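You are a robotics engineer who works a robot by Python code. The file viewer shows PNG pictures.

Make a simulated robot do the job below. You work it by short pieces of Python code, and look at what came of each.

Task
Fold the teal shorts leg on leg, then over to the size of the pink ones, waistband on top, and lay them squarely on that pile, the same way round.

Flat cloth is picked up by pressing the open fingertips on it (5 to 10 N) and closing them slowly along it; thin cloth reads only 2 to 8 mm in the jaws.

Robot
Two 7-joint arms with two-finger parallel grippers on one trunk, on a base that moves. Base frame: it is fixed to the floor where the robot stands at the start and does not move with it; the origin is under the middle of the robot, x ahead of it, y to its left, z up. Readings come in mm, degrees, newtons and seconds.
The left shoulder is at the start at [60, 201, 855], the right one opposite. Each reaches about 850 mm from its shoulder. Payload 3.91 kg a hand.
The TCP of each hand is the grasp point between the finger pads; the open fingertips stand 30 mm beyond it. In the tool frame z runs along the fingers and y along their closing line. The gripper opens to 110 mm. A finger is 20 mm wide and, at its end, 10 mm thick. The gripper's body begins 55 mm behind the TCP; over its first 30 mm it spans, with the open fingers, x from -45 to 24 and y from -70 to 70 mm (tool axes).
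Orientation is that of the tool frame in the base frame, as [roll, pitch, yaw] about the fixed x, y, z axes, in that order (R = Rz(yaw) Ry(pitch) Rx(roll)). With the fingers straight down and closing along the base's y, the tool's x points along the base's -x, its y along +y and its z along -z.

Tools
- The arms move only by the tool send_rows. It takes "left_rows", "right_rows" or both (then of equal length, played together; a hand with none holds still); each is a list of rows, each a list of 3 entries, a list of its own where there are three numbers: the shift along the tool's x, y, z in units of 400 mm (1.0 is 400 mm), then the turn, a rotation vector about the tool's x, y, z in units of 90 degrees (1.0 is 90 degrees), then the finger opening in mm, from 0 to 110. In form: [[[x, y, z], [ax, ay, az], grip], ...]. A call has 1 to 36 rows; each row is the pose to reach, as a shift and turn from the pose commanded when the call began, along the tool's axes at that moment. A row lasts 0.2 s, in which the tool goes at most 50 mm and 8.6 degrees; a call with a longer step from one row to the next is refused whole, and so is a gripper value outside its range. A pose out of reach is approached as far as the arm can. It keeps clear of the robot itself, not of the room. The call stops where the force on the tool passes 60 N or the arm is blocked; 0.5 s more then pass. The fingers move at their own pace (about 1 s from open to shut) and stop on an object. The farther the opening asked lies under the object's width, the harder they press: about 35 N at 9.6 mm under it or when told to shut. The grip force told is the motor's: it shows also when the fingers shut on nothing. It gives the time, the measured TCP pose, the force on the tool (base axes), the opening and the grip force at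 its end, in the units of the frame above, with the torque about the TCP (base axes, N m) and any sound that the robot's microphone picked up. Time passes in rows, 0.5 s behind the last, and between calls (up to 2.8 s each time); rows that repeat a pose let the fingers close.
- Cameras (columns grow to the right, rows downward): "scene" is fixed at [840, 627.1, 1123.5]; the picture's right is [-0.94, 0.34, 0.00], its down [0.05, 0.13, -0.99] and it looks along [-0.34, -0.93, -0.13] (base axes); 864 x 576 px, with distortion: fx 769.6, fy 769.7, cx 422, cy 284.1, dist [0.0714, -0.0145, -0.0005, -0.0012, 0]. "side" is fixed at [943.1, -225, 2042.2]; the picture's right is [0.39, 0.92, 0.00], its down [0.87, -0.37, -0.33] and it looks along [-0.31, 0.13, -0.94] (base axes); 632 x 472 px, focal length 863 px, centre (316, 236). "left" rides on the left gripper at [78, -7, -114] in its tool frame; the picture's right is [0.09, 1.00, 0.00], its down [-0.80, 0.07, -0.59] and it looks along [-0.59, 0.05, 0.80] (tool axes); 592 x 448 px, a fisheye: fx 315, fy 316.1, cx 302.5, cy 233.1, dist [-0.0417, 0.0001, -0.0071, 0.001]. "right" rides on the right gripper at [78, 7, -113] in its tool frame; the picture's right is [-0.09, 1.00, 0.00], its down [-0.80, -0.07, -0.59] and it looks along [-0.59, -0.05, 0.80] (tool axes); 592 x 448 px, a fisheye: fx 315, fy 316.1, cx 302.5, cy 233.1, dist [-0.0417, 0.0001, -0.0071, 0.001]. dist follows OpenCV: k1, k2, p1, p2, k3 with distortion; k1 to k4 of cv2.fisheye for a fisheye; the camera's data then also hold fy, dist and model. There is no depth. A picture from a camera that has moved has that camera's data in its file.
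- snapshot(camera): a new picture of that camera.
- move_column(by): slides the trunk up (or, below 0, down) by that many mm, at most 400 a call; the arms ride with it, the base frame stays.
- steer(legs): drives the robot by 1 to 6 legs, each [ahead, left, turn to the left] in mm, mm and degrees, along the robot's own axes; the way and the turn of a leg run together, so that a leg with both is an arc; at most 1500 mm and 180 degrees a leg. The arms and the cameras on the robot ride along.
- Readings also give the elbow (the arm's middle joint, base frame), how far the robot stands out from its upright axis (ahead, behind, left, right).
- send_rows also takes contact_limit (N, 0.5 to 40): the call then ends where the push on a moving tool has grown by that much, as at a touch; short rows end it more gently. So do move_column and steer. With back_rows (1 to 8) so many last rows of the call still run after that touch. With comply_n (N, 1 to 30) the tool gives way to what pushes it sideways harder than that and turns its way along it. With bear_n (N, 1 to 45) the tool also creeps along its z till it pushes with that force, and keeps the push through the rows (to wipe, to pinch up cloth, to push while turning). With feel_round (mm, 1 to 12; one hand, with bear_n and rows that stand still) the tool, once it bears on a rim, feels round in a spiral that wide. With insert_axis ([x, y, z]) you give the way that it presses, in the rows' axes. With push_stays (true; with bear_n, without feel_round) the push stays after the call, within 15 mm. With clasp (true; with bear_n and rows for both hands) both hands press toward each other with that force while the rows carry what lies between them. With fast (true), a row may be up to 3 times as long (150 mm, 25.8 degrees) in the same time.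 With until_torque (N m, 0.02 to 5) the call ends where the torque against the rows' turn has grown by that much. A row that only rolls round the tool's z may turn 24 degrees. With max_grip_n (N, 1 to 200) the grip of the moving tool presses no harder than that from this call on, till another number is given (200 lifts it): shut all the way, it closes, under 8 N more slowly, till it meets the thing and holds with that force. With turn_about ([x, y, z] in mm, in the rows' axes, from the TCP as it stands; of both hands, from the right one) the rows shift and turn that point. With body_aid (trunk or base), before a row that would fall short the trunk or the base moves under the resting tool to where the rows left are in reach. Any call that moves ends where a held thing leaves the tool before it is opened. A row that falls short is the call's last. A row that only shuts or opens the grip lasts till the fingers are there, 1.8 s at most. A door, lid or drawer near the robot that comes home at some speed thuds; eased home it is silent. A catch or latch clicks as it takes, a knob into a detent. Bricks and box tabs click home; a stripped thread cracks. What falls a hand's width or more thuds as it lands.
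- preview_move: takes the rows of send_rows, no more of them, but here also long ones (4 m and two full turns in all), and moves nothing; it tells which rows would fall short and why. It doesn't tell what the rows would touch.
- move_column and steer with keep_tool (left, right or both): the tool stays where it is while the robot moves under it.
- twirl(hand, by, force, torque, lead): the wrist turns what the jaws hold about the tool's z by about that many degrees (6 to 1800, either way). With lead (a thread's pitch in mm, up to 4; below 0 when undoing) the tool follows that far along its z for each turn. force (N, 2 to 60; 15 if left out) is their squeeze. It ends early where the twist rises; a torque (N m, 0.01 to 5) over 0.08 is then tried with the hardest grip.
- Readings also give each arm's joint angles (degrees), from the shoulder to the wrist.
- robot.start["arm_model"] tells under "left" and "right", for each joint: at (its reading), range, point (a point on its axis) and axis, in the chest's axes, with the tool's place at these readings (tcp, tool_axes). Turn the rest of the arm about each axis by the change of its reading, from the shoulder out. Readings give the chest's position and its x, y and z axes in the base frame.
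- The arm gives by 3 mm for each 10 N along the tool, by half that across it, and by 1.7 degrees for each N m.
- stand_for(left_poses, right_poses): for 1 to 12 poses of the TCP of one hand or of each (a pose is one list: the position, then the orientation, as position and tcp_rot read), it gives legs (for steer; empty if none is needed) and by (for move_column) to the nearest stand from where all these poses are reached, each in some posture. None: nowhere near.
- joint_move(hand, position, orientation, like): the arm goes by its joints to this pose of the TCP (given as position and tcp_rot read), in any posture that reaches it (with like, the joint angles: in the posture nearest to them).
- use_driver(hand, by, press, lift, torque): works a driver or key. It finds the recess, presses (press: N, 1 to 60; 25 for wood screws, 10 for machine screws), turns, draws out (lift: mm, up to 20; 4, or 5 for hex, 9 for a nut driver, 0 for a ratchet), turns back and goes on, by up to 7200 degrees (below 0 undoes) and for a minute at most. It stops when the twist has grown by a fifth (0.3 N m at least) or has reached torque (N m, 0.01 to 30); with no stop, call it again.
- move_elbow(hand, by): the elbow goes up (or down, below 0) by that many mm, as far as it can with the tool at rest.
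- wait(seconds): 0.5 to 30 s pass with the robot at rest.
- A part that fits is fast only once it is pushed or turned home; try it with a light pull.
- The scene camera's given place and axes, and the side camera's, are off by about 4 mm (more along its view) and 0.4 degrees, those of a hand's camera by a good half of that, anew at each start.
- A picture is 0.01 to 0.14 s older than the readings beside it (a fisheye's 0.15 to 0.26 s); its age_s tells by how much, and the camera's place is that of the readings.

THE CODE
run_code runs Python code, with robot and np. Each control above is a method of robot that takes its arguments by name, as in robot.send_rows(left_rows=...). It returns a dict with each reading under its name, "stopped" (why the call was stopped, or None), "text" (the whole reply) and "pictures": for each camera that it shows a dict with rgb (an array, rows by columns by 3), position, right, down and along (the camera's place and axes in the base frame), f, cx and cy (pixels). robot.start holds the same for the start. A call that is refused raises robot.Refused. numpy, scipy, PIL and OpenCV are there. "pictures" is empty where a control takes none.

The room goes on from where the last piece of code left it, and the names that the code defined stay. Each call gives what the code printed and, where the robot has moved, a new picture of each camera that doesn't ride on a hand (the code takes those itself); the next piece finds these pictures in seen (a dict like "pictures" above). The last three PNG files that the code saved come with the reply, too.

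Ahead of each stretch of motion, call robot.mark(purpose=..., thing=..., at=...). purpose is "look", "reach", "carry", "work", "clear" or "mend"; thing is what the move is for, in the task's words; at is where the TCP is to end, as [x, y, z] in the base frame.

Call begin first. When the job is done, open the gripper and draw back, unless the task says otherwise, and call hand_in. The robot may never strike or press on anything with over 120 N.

Request:
begin()

```text
The code runs in /workdir/runs/start0.
time: 0.0
left_position: [436.3, 88.9, 1088.6]
left_tcp_rot: [179.8, -0.2, 179.9]
left_force: [0.0, 0.0, 0.0]
left_moment: [0.0, 0.0, 0.0]
left_finger_gap: 110.1
left_gripper_force: 0.1
left_joint angles: [-33.2, 26.6, 2.1, 50.4, -19.0, 114.0, 28.9]
left_elbow: [187.0, 227.0, 1168.0]
right_position: [371.9, -244.3, 1067.3]
right_tcp_rot: [179.9, -0.1, -179.9]
right_force: [0.0, 0.0, 0.0]
right_moment: [0.0, 0.0, 0.0]
right_finger_gap: 110.1
right_gripper_force: 0.1
right_joint angles: [-14.0, 4.0, 4.6, 73.2, -20.3, 108.4, 13.1]
right_elbow: [83.0, -312.0, 1174.0]
trunk travel left (down, up): [-299.0, 291.0]
robot x, y, heading: [-1.5, -1.5, -0.0]
stands out: [490.0, 290.0, 310.0, 380.0]
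chest position: [0.6, -0.2, 855.7]
chest axes: [[1.0, 0.0, -0.0007], [0.0, 1.0, 0.0002], [0.0007, -0.0002, 1.0]]
at 0 s; pictures: scene, side
```

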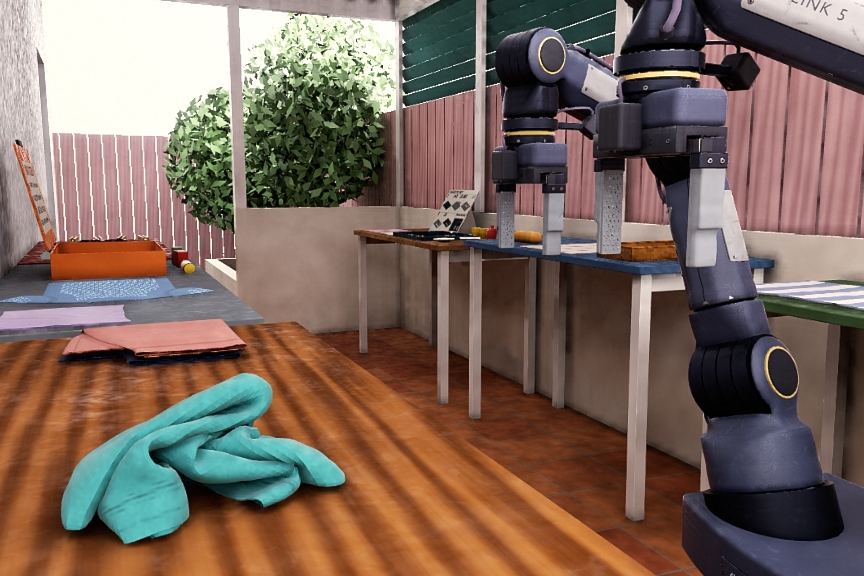

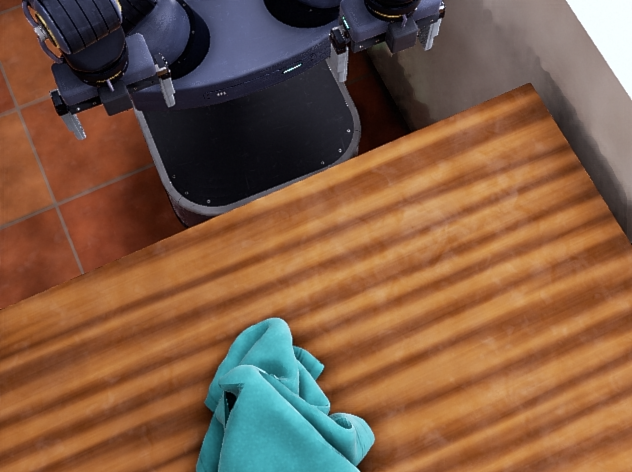

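```python
import numpy as np, cv2, json
from PIL import Image
print(robot.start.keys())
for k,v in robot.start.items():
    if k not in ('pictures','text'): print(k, v)
pics={}
for c in ['scene','side','left','right']:
    r=robot.snapshot(camera=c)
    p=r['pictures'][c]; pics[c]=p
    print(c,{k:(v if k!='rgb' else v.shape) for k,v in p.items()})
    Image.fromarray(p['rgb']).save(f'{c}0.png')
Image.fromarray(pics['scene']['rgb'][280:576,0:432]).resize((1296,888),Image.LANCZOS).save('a.png')
Image.fromarray(pics['left']['rgb']).resize((1184,896),Image.LANCZOS).save('b.png')
Image.fromarray(pics['right']['rgb']).resize((1184,896),Image.LANCZOS).save('c.png')
```

```text
dict_keys(['stopped', 'text', 'time', 'left_position', 'left_tcp_rot', 'left_force', 'left_moment', 'left_finger_gap', 'left_gripper_force', 'left_joint angles', 'left_elbow', 'right_position', 'right_tcp_rot', 'right_force', 'right_moment', 'right_finger_gap', 'right_gripper_force', 'right_joint angles', 'right_elbow', 'trunk travel left (down, up)', 'robot x, y, heading', 'stands out', 'chest position', 'chest axes', 'pictures', 'arm_model'])
stopped None
time 0.0
left_position [436.3, 88.9, 1088.6]
left_tcp_rot [179.8, -0.2, 179.9]
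left_force [0.0, 0.0, 0.0]
left_moment [0.0, 0.0, 0.0]
left_finger_gap 110.1
left_gripper_force 0.1
left_joint angles [-33.2, 26.6, 2.1, 50.4, -19.0, 114.0, 28.9]
left_elbow [187.0, 227.0, 1168.0]
right_position [371.9, -244.3, 1067.3]
right_tcp_rot [179.9, -0.1, -179.9]
right_force [0.0, 0.0, 0.0]
right_moment [0.0, 0.0, 0.0]
right_finger_gap 110.1
right_gripper_force 0.1
right_joint angles [-14.0, 4.0, 4.6, 73.2, -20.3, 108.4, 13.1]
right_elbow [83.0, -312.0, 1174.0]
trunk travel left (down, up) [-299.0, 291.0]
robot x, y, heading [-1.5, -1.5, -0.0]
stands out [490.0, 290.0, 310.0, 380.0]
chest position [0.6, -0.2, 855.7]
chest axes [[1.0, 0.0, -0.0007], [0.0, 1.0, 0.0002], [0.0007, -0.0002, 1.0]]
arm_model {'left': {'at': [-33.17, 26.58, 2.09, 50.36, -18.98, 114.0, 28.92], 'range': [[-129.0, 129.0], [-84.0, 118.0], [-147.0, 147.0], [2.0, 152.0], [-164.0, 164.0], [-115.0, 115.0], [-172.0, 172.0]], 'point': [[59.5, 146.4, -151.7], [59.4, 201.6, -0.5], [97.3, 209.4, 93.2], [185.7, 227.6, 311.9], [265.5, 183.2, 352.3], [435.1, 88.8, 438.0], [435.0, 89.0, 368.0]], 'axis': [[-0.0007, 0.3431, 0.9393], [0.5474, 0.7862, -0.2868], [-0.3738, -0.0769, -0.9243], [0.5743, 0.7633, -0.2958], [-0.7993, 0.4449, -0.404], [0.4856, 0.8742, 0.0018], [0.0017, -0.003, 1.0]], 'slides': [False, False, False, False, False, False, False], 'tcp': [434.8, 89.4, 233.0], 'tool_axes': [[-1.0, 0.0024, 0.0017], [0.0024, 1.0, 0.003], [-0.0017, 0.003, -1.0]]}, 'right': {'at': [-14.03, 4.0, 4.63, 73.2, -20.26, 108.36, 13.09], 'range': [[-129.0, 129.0], [-84.0, 118.0], [-147.0, 147.0], [2.0, 152.0], [-164.0, 164.0], [-115.0, 115.0], [-172.0, 172.0]], 'point': [[59.5, -146.1, -151.6], [59.4, -201.2, -0.4], [66.2, -234.3, 95.2], [82.0, -311.4, 318.3], [174.3, -289.9, 349.8], [370.3, -244.1, 416.8], [370.3, -244.0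, 346.8]], 'axis': [[0.0007, 0.3427, -0.9395], [-0.2427, 0.9114, 0.3323], [0.0669, -0.326, 0.943], [-0.32, 0.8882, 0.3298], [0.9241, 0.2158, 0.3155], [-0.2278, 0.9737, 0.0012], [0.0003, 0.0013, -1.0]], 'slides': [False, False, False, False, False, False, False], 'tcp': [370.4, -243.8, 211.8], 'tool_axes': [[-1.0, -0.0014, -0.0003], [-0.0014, 1.0, 0.0013], [0.0003, 0.0013, -1.0]]}}
scene {'position': array([ 840. ,  627.1, 1123.5]), 'right': array([-0.9393,  0.343 ,  0.    ]), 'down': array([ 0.0458,  0.1255, -0.991 ]), 'along': array([-0.3399, -0.9309, -0.1336]), 'f': 769.6, 'cx': 422.0, 'cy': 284.1, 'fy': 769.7, 'dist': array([ 0.0714, -0.0145, -0.0005, -0.0012,  0.    ]), 'model': 'radial', 'age_s': 0.106, 'rgb': (576, 864, 3)}
side {'position': array([ 943.1, -225. , 2042.2]), 'right': array([0.3941, 0.9191, 0.    ]), 'down': array([ 0.8669, -0.3717, -0.3321]), 'along': array([-0.3052,  0.1309, -0.9433]), 'f': 863.4, 'cx': 316.0, 'cy': 236.0, 'age_s': 0.085, 'rgb': (472, 632, 3)}
left {'position': array([ 359.9,   81.8, 1202.8]), 'right': array([-0.0846,  0.9964,  0.0023]), 'down': array([0.8034, 0.0669, 0.5918]), 'along': array([ 0.5896,  0.0518, -0.8061]), 'f': 315.0, 'cx': 302.5, 'cy': 233.1, 'fy': 316.1, 'dist': array([-0.0417,  0.0001, -0.0071,  0.001 ]), 'model': 'fisheye', 'age_s': 0.204, 'rgb': (448, 592, 3)}
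right {'position': array([ 294. , -238.2, 1181.8]), 'right': array([0.0876, 0.9961, 0.    ]), 'down': array([ 0.8021, -0.0705,  0.5931]), 'along': array([ 0.5908, -0.0519, -0.8052]), 'f': 315.0, 'cx': 302.5, 'cy': 233.1, 'fy': 316.1, 'dist': array([-0.0417,  0.0001, -0.0071,  0.001 ]), 'model': 'fisheye', 'age_s': 0.179, 'rgb': (448, 592, 3)}
at 0 s; pictures: a.png, b.png, c.png
```

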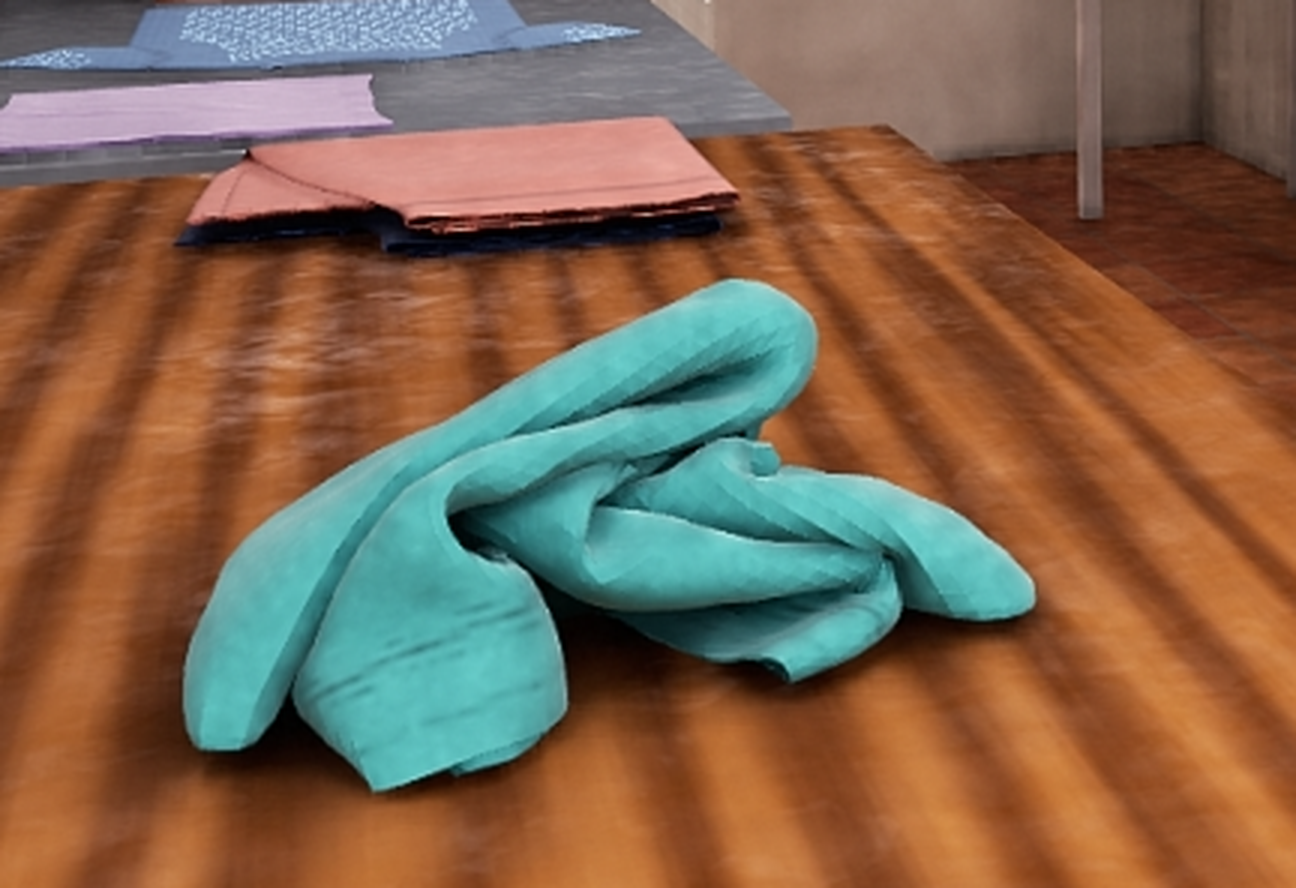

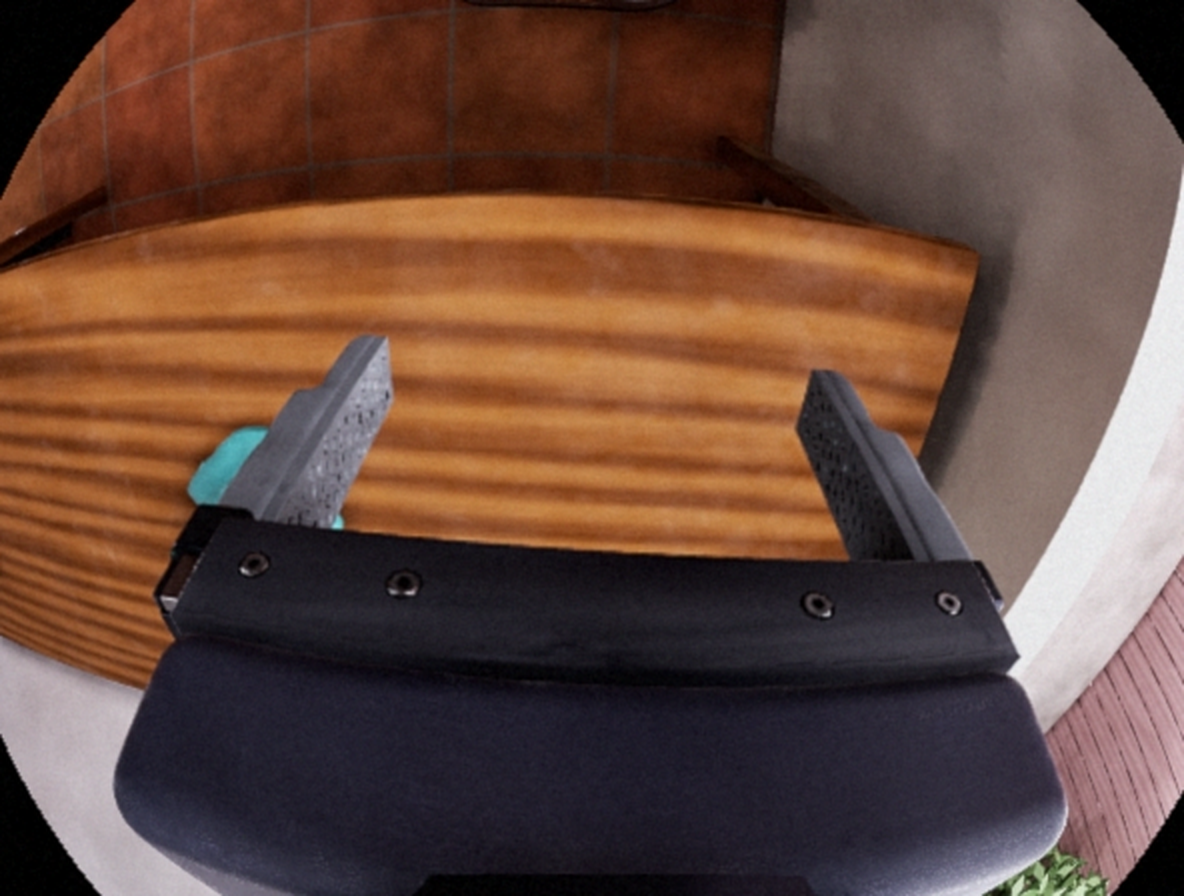

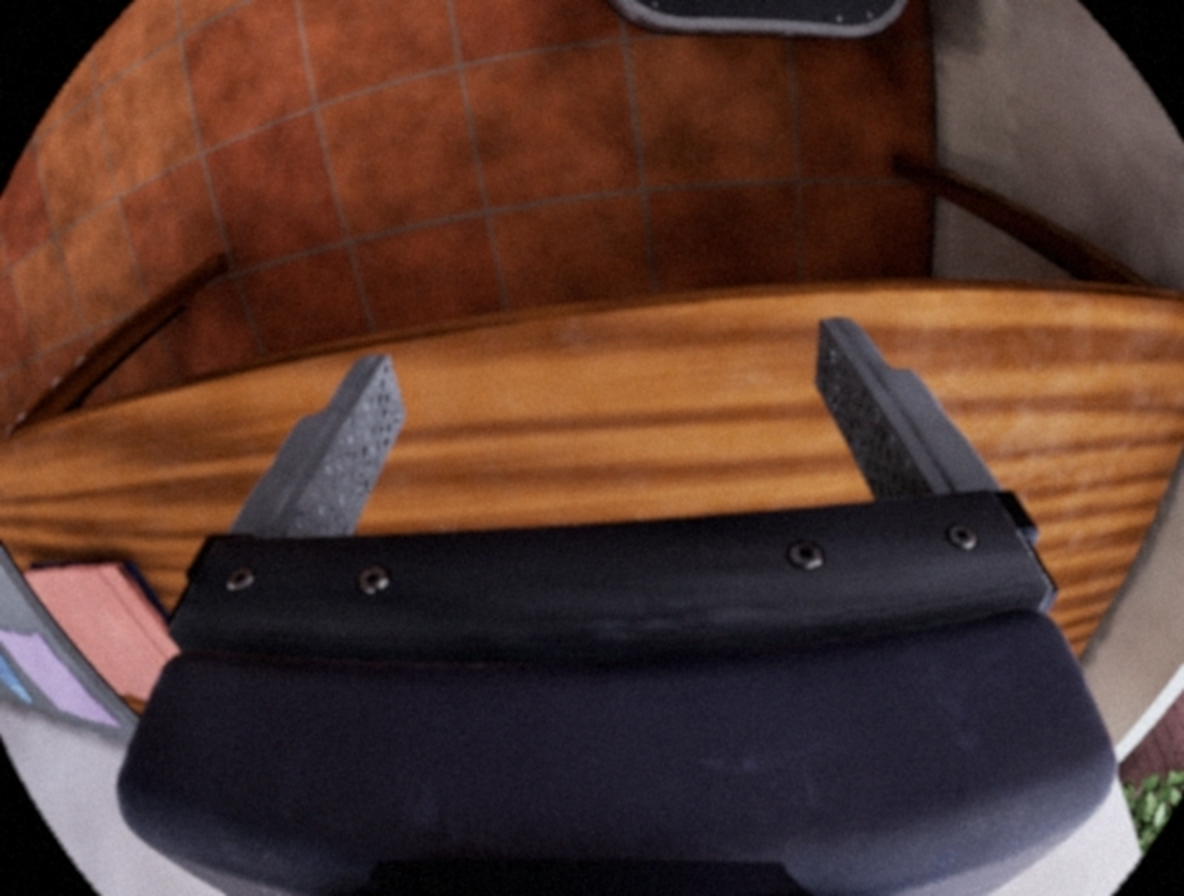

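```python
from scipy.spatial.transform import Rotation as Rot
def ray(p,u,v):
    K=np.array([[p['f'],0,p['cx']],[0,p.get('fy',p['f']),p['cy']],[0,0,1.]])
    pt=np.array([[[u,v]]],float)
    m=p.get('model')
    if m=='fisheye': n=cv2.fisheye.undistortPoints(pt,K,np.array(p['dist'],float))[0,0]
    elif m=='radial': n=cv2.undistortPoints(pt,K,np.array(p['dist'],float))[0,0]
    else: n=np.array([(u-p['cx'])/p['f'],(v-p['cy'])/p['f']])
    d=n[0]*np.array(p['right'])+n[1]*np.array(p['down'])+np.array(p['along'])
    return np.array(p['position'],float),d/np.linalg.norm(d)
def proj(p,P):
    P=np.asarray(P,float); Q=P-np.array(p['position'])
    x=Q@np.array(p['right']);y=Q@np.array(p['down']);z=Q@np.array(p['along'])
    m=p.get('model'); fy=p.get('fy',p['f'])
    if m=='fisheye':
        r=np.hypot(x,y); th=np.arctan2(r,z); k=p['dist']
        td=th*(1+k[0]*th**2+k[1]*th**4+k[2]*th**6+k[3]*th**8)
        td=np.where(th>1.35,10,td)
        a=x/np.maximum(r,1e-9)*td;b=y/np.maximum(r,1e-9)*td
    else:
        z=np.where(z<1,1e-3,z)
        a=x/z;b=y/z
        if m=='radial':
            k=p['dist'];r2=np.minimum(a*a+b*b,2);s=1+k[0]*r2+k[1]*r2**2+k[4]*r2**3
            a,b=a*s+2*k[2]*a*b+k[3]*(r2+2*a*a), b*s+k[2]*(r2+2*b*b)+2*k[3]*a*b
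    return np.stack([a*p['f']+p['cx'],b*fy+p['cy']],-1)
def onz(p,u,v,z):
    o,d=ray(p,u,v); return o+d*(z-o[2])/d[2]
def tri(*obs):
    A=np.zeros((3,3));b=np.zeros(3);rs=[]
    for p,u,v in obs:
        o,d=ray(p,u,v);M=np.eye(3)-np.outer(d,d);A+=M;b+=M@o;rs.append((o,M))
    X=np.linalg.solve(A,b)
    return X.round(1),[round(float(np.linalg.norm(M@(X-o))),1) for o,M in rs]
def ortho(p,z,xr,yr,s=2.0,grid=50):
    # picture: up = +x, left = +y
    xs=np.arange(xr[1],xr[0],-1/s);ys=np.arange(yr[1],yr[0],-1/s)
    X,Y=np.meshgrid(xs,ys,indexing='ij')
    uv=proj(p,np.stack([X,Y,np.full_like(X,z)],-1)).astype(np.float32)
    im=cv2.remap(p['rgb'],uv[...,0],uv[...,1],cv2.INTER_CUBIC)
    im=np.ascontiguousarray(im)
    if grid:
        ov=im.copy()
        for x in range(int(np.ceil(xr[0]/grid))*grid,int(xr[1])+1,grid):
            r=int((xr[1]-x)*s);cv2.line(ov,(0,r),(im.shape[1],r),(255,255,255),1)
        for y in range(int(np.ceil(yr[0]/grid))*grid,int(yr[1])+1,grid):
            c=int((yr[1]-y)*s);cv2.line(ov,(c,0),(c,im.shape[0]),(255,255,255),1)
        im=cv2.addWeighted(im,0.75,ov,0.25,0)
        for x in range(int(np.ceil(xr[0]/grid))*grid,int(xr[1])+1,grid):
            cv2.putText(im,str(x),(2,int((xr[1]-x)*s)-2),0,0.4,(255,255,0),1)
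        for y in range(int(np.ceil(yr[0]/grid))*grid,int(yr[1])+1,grid):
            cv2.putText(im,str(y),(int((yr[1]-y)*s)+2,12),0,0.4,(255,255,0),1)
    return im
def save(n,im): Image.fromarray(im).save(n)
def crop(p,u0,v0,u1,v1,k=3,name=None):
    im=Image.fromarray(p['rgb'][v0:v1,u0:u1]).resize(((u1-u0)*k,(v1-v0)*k),Image.LANCZOS)
    if name: im.save(name)
    return np.array(im)
print('corner',tri((pics['side'],531,83),(pics['left'],488.5,126)))
print('corner far',tri((pics['scene'],296,321.5),(pics['right'],0,262)))
print('tip',tri((pics['side'],275,318),(pics['scene'],345,478),(pics['left'],125,214)))
print('top',tri((pics['side'],243,367),(pics['scene'],255,375)))
print('pink',tri((pics['scene'],246,345),(pics['right'],60,281.5)),tri((pics['scene'],222,319),(pics['right'],13,285)))
crop(pics['side'],160,290,420,472,5,'a.png');crop(pics['scene'],40,305,270,380,6,'b.png');crop(pics['right'],0,250,120,380,7,'c.png')
```

```text
corner (array([435.2, 373.5, 794.6]), [1.8, 1.8])
corner far (array([ 545.6, -984.1,  842.2]), [18.5, 18.5])
tip (array([ 635.2, -173.7,  805.5]), [14.7, 9.8, 19.8])
top (array([ 716.7, -229.4,  908.9]), [9.5, 9.5])
pink (array([ 659. , -834.5,  810.7]), [3.4, 3.4]) (array([  676.2, -1103.1,   816.2]), [3.3, 3.3])
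at 0 s; pictures: a.png, b.png, c.png
```

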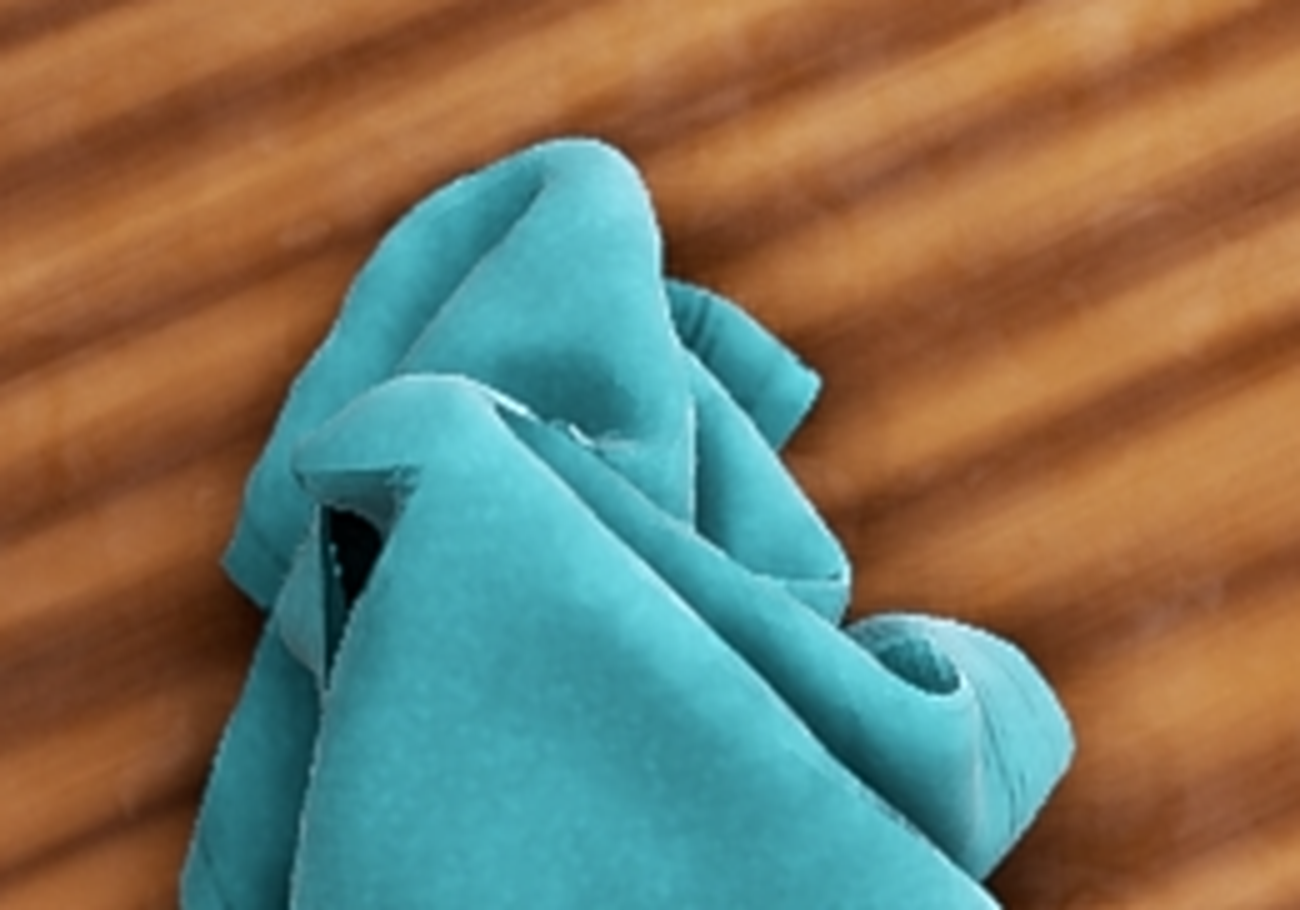

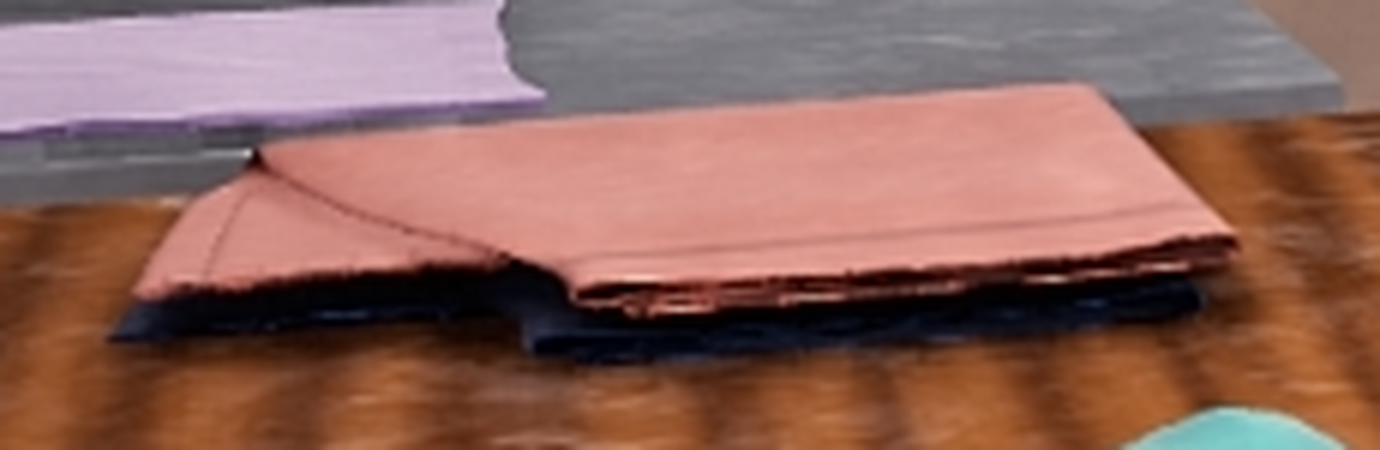

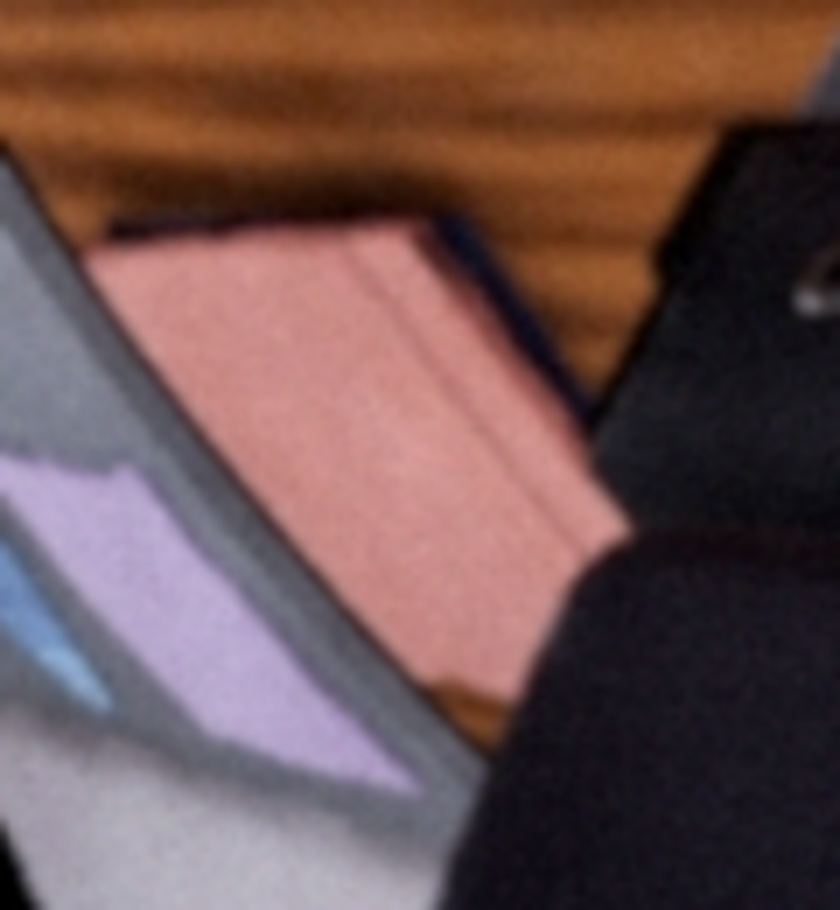

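```python
save('a.png',ortho(pics['side'],795,(350,1100),(-700,450),1.1))
save('b.png',ortho(pics['scene'],818,(550,1100),(-1250,-700),1.8))
save('c.png',ortho(pics['right'],795,(300,1400),(-1400,450),0.7,100))
for uv in [(296,321.5),(0,342),(620,576)]: print(onz(pics['scene'],*uv,795))
for uv in [(0,308),(300,178),(531,83),(632,243)]: print(onz(pics['side'],*uv,795))
for uv in [(0,318),(70,344)]: print(onz(pics['left'],*uv,795))
```

```text
[  506.71671961 -1146.6264933    795.        ]
[ 1106.36547538 -1129.6858159    795.        ]
[474.50463767 108.52552848 795.        ]
[ 458.671384   -528.75144496  795.        ]
[441.04843225 -36.98748682 795.        ]
[434.48536023 375.20983242 795.        ]
[740.15412166 387.09840131 795.        ]
[ 1218.89795286 -1157.11837161   795.        ]
[1189.93737296 -642.73342141  795.        ]
at 0 s; pictures: a.png, b.png, c.png
```

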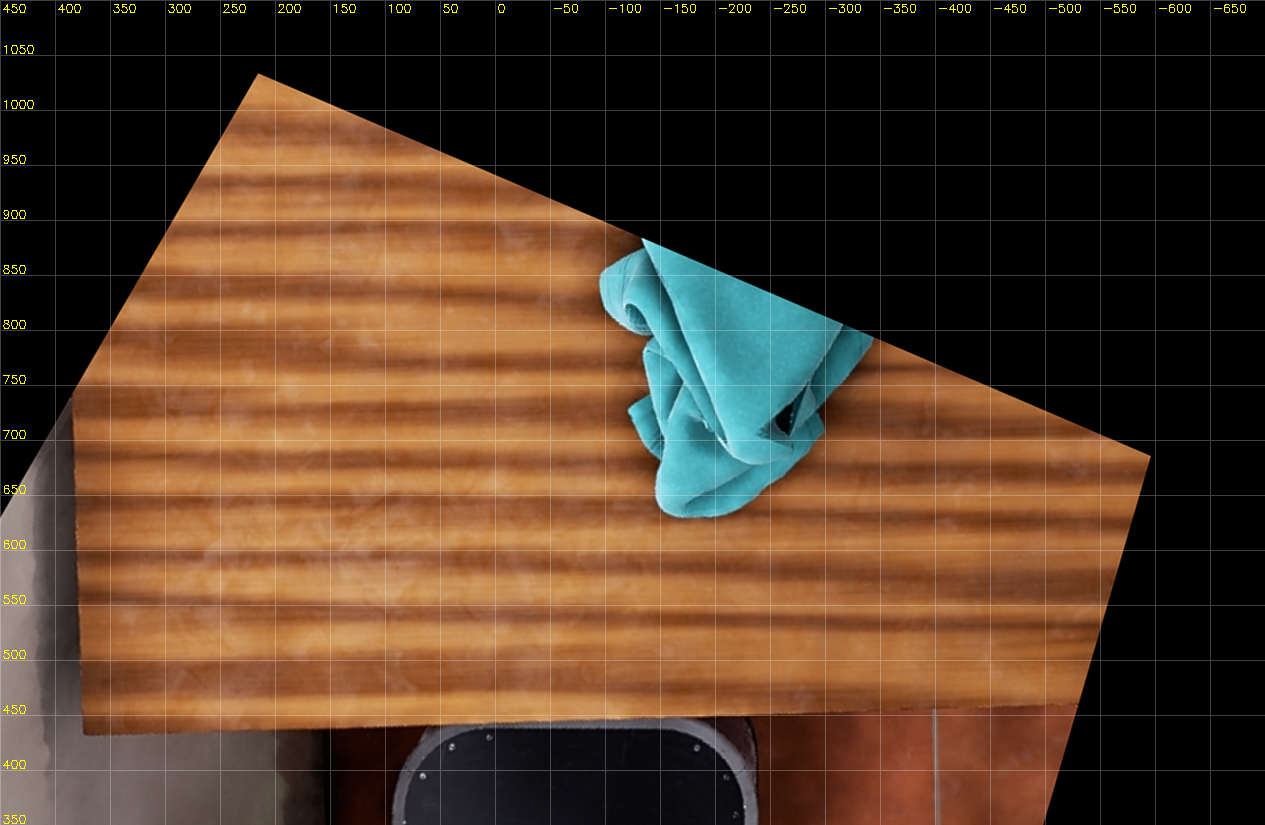

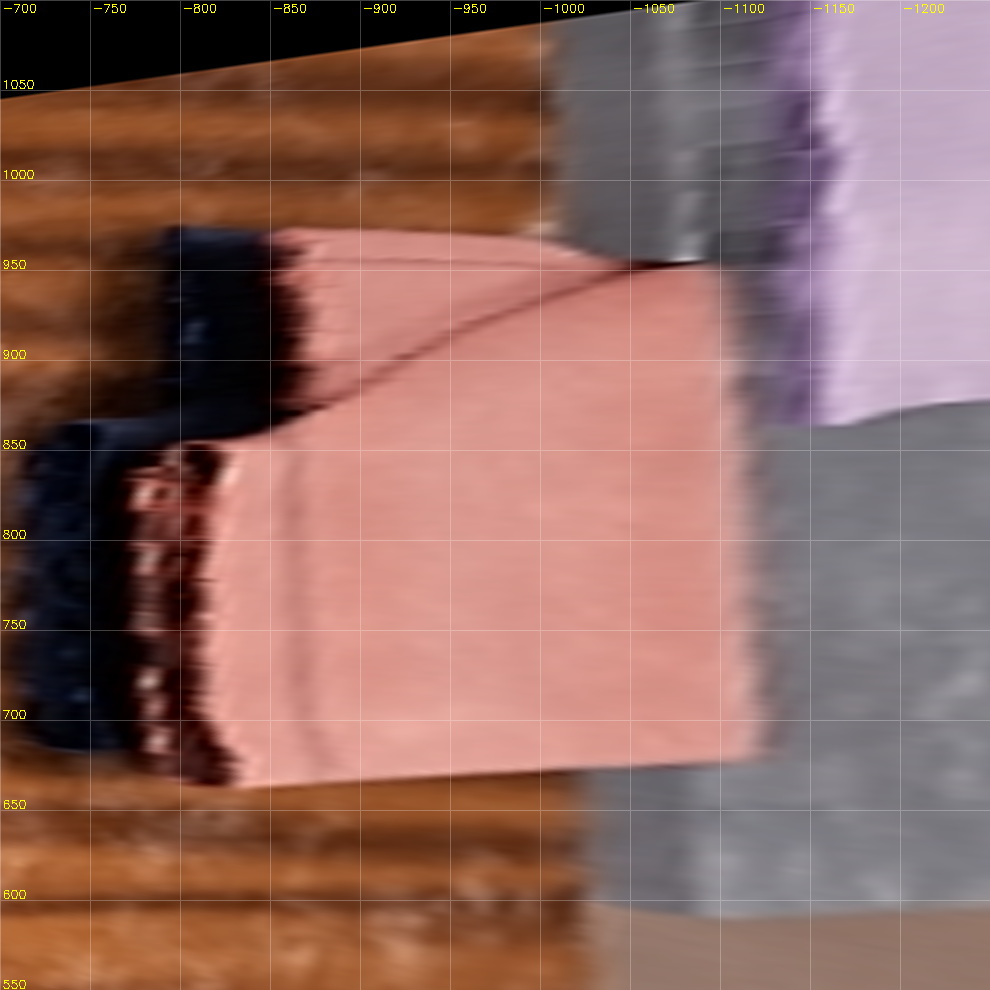

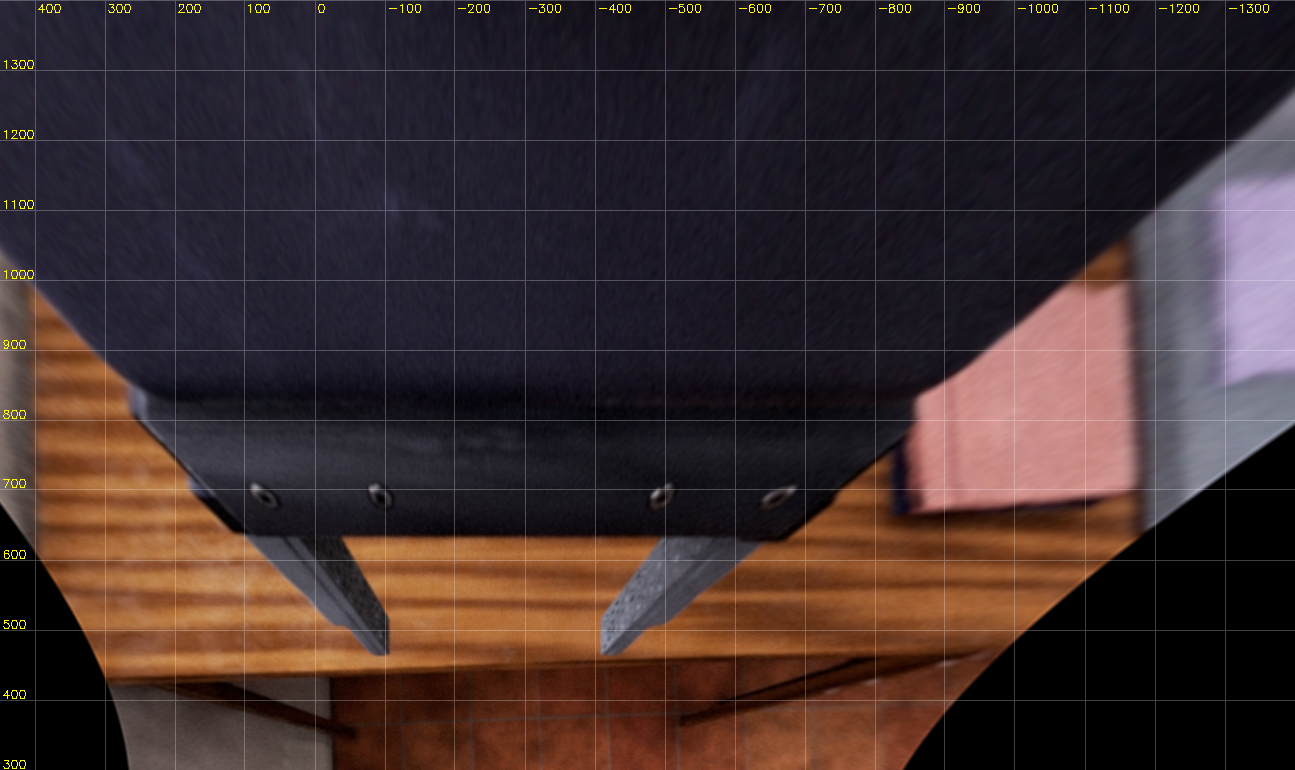

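```python
print('chest front top',onz(pics['side'],222,86,690),onz(pics['side'],225,103,640),onz(pics['scene'],683,497,690))
print('base',tri((pics['side'],262,197),(pics['right'],380,17)),tri((pics['side'],205,213),(pics['right'],318,11)),tri((pics['side'],352,150),(pics['right'],442,14)))
print('legs floor',onz(pics['left'],362,72,0),onz(pics['left'],52,97,0),onz(pics['right'],449,82,0),onz(pics['right'],112,130,0))
print('wall floor',onz(pics['left'],390,10,0),onz(pics['left'],388,60,0),onz(pics['right'],467,30,0),onz(pics['side'],385,90,0))
for z in (900,1000,1100): print('wall top',z,onz(pics['side'],566,0,z),onz(pics['side'],632,100,z),onz(pics['left'],560,230,z))
print(robot.stand_for(right_poses=[[720,-200,830,180,0,180],[900,-300,830,180,0,180]],left_poses=[[850,-100,830,180,0,180],[800,-100,1300,180,0,180]]))
print(robot.stand_for(right_poses=[[900,-1080,850,180,0,180]],left_poses=[[900,-800,850,180,0,180]]))
crop(pics['scene'],50,430,210,555,8,'a.png');crop(pics['scene'],190,400,355,520,8,'b.png');crop(pics['side'],100,0,400,240,4,'c.png')
```

```text
chest front top [181.62878039 -79.31856976 690.        ] [188.23939491 -81.52247635 640.        ] [ 151.70605752 -210.23554261  690.        ]
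base (array([249.4, -43. , 315.9]), [15.6, 15.6]) (array([ 219.3, -185.2,  256.5]), [3.5, 3.5]) (array([211.2, 177.8, 267.6]), [0.8, 0.8])
legs floor [474.35466325 318.80824263   0.        ] [  525.34453319 -1123.99271953     0.        ] [473.81746462 328.68236271   0.        ] [  524.54008233 -1104.91184428     0.        ]
wall floor [199.82703381 394.51396526   0.        ] [407.86023056 412.41540635   0.        ] [238.21394987 412.45463507   0.        ] [-24.42233482 390.10643715   0.        ]
wall top 900 [369.61298124 443.05437504 900.        ] [561.70455025 449.09233237 900.        ] [540.31207127 519.36274558 900.        ]
wall top 1000 [ 419.82196554  384.5659864  1000.        ] [ 595.0958521   390.07531851 1000.        ] [ 480.73080599  374.85721534 1000.        ]
wall top 1100 [ 470.03094985  326.07759776 1100.        ] [ 628.48715395  331.05830464 1100.        ] [ 421.14954071  230.35168509 1100.        ]
{'stopped': None, 'text': 'legs: None\nby: None', 'legs': None, 'by': None, 'pictures': {}}
{'stopped': None, 'text': 'legs: [[450.0, -750.0, 0.0]]\nby: 0.0', 'legs': [[450.0, -750.0, 0.0]], 'by': 0.0, 'pictures': {}}
at 0 s; pictures: scene, side, a.png, b.png, c.png
```

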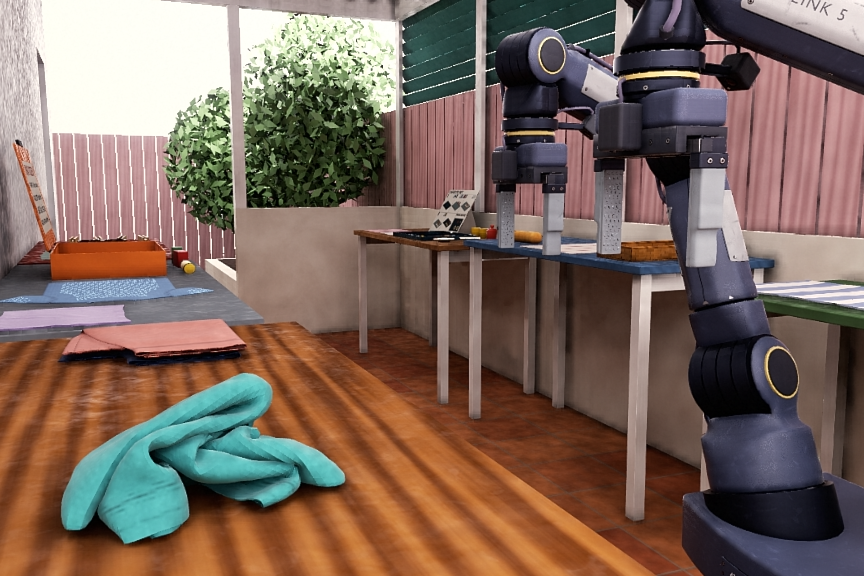

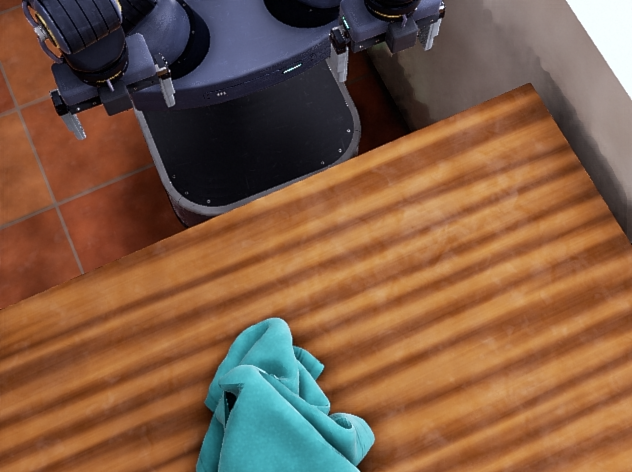

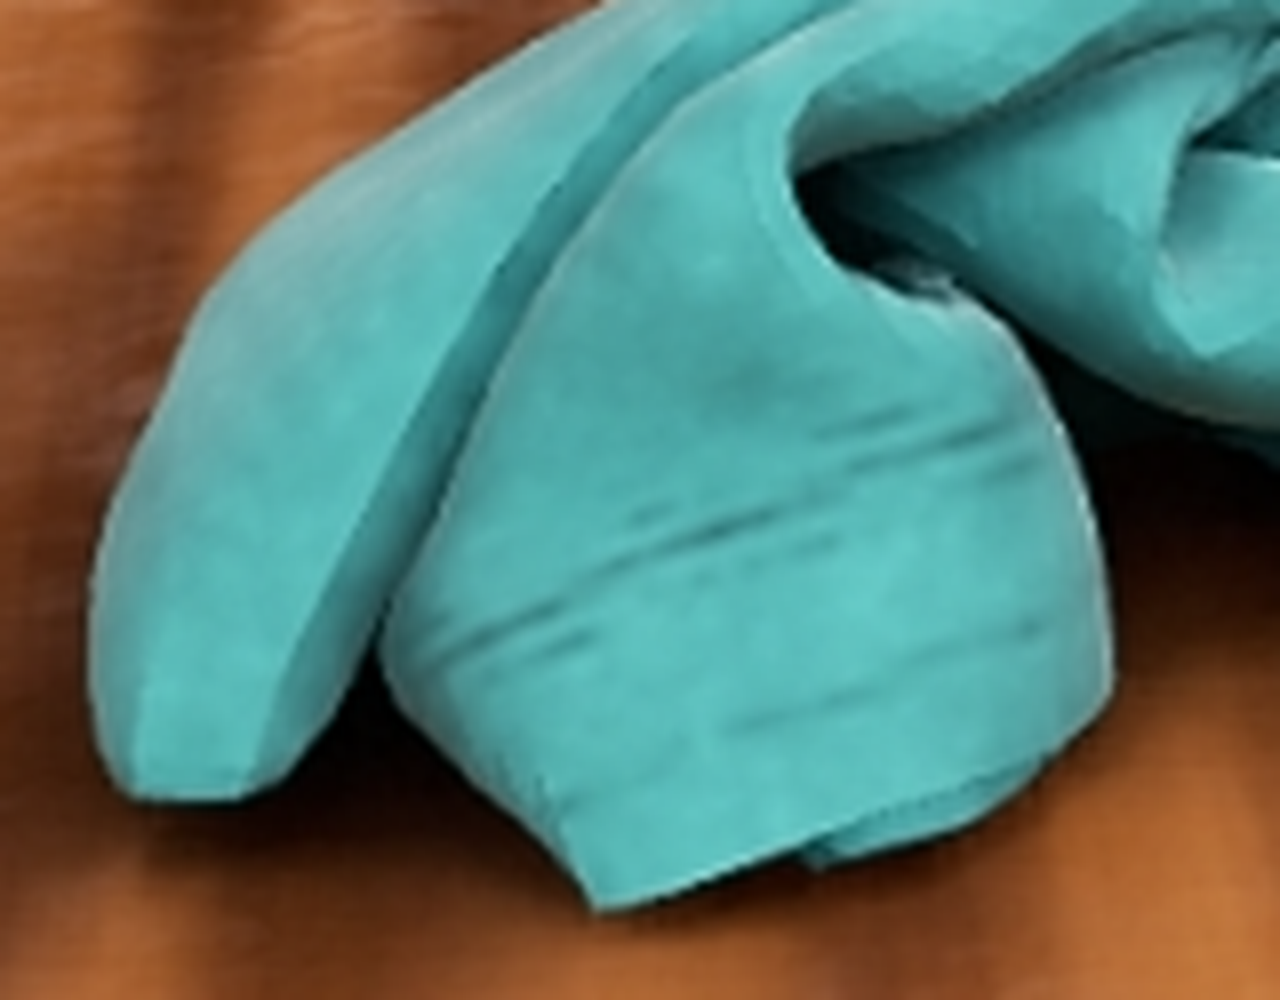

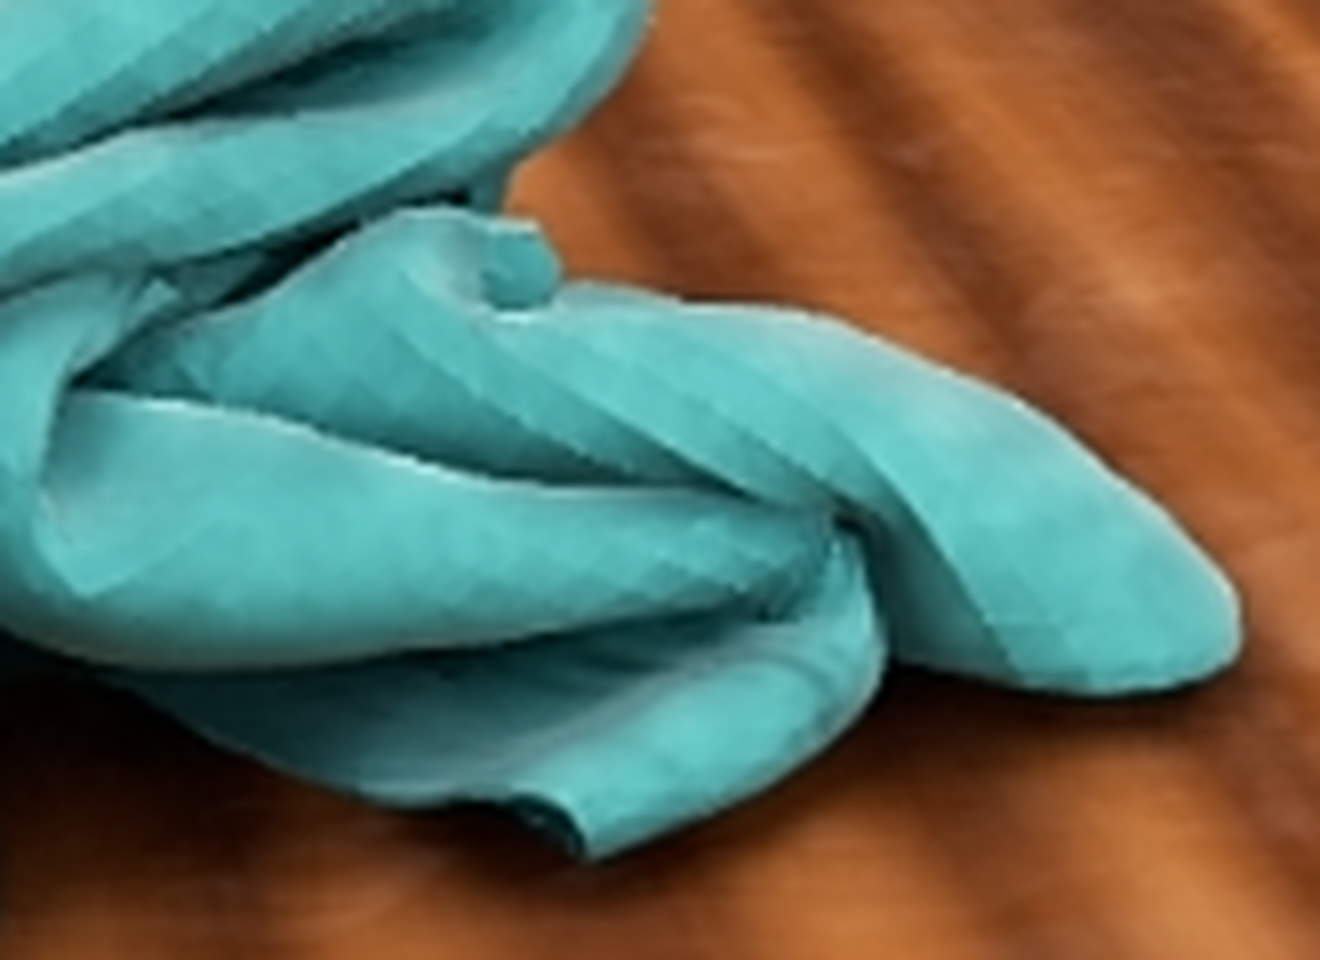

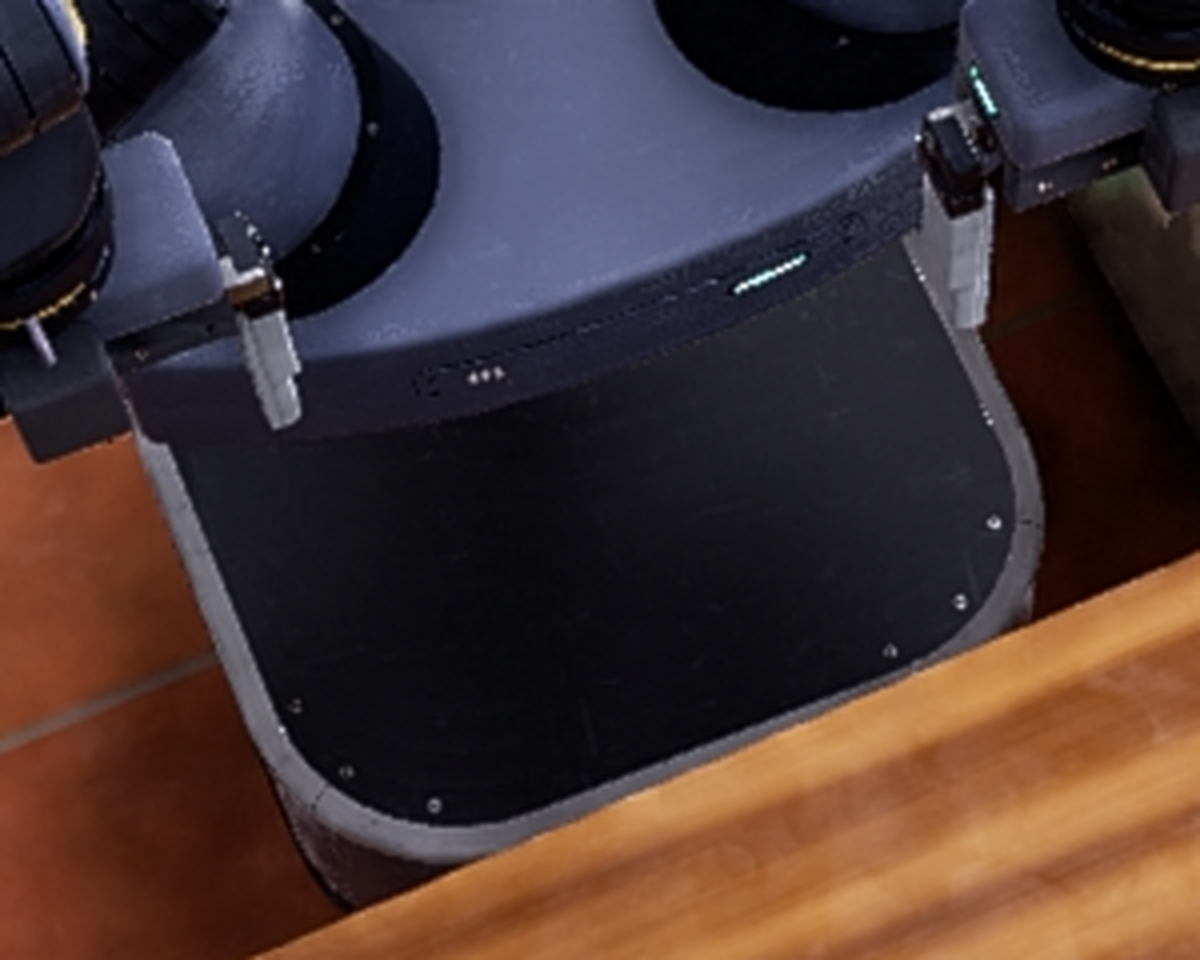

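```python
S=dict(robot.start)
def brief(r):
    global S
    for k,v in r.items():
        if k not in('pictures','text'): S[k]=v
    print('t',r.get('time'),'stopped',r.get('stopped'))
    for h in('left','right'):
        if h+'_position' in r: print(h,r[h+'_position'],r[h+'_tcp_rot'],'F',r.get(h+'_force'),'gap',r.get(h+'_finger_gap'),r.get(h+'_gripper_force'),'J',r.get(h+'_joint angles'))
    print('base',r.get('robot x, y, heading'),'chest',r.get('chest position'))
robot.mark(purpose='reach',thing='teal shorts',at=[636,-61,1288])
r=robot.move_column(by=200); brief(r); print(r['text'])
```

```text
t 3.0 stopped None
left [436.4, 89.1, 1287.9] [179.8, -0.2, 179.9] F [0.1, -0.2, 0.1] gap 110.1 0.1 J [-33.3, 26.5, 1.7, 50.6, -18.8, 113.9, 28.8]
right [372.1, -244.1, 1266.4] [179.9, -0.1, 180.0] F [-0.2, -0.3, 0.0] gap 110.1 0.1 J [-14.3, 4.0, 4.3, 73.4, -20.2, 108.2, 13.1]
base [-1.5, -1.5, -0.0] chest [0.8, -0.2, 1055.7]
time: 3.0
left_position: [436.4, 89.1, 1287.9]
left_tcp_rot: [179.8, -0.2, 179.9]
left_force: [0.1, -0.2, 0.1]
left_moment: [0.03, 0.0, -0.01]
left_finger_gap: 110.1
left_gripper_force: 0.1
left_joint angles: [-33.3, 26.5, 1.7, 50.6, -18.8, 113.9, 28.8]
left_elbow: [186.0, 227.0, 1368.0]
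right_position: [372.1, -244.1, 1266.4]
right_tcp_rot: [179.9, -0.1, 180.0]
right_force: [-0.2, -0.3, 0.0]
right_moment: [0.04, -0.02, 0.0]
right_finger_gap: 110.1
right_gripper_force: 0.1
right_joint angles: [-14.3, 4.0, 4.3, 73.4, -20.2, 108.2, 13.1]
right_elbow: [83.0, -312.0, 1374.0]
trunk travel left (down, up): [-499.0, 91.0]
robot x, y, heading: [-1.5, -1.5, -0.0]
stands out: [490.0, 290.0, 310.0, 380.0]
chest position: [0.8, -0.2, 1055.7]
chest axes: [[1.0, 0.0, -0.0007], [0.0, 1.0, 0.0002], [0.0007, -0.0002, 1.0]]
at 3 s; pictures: scene, side
```

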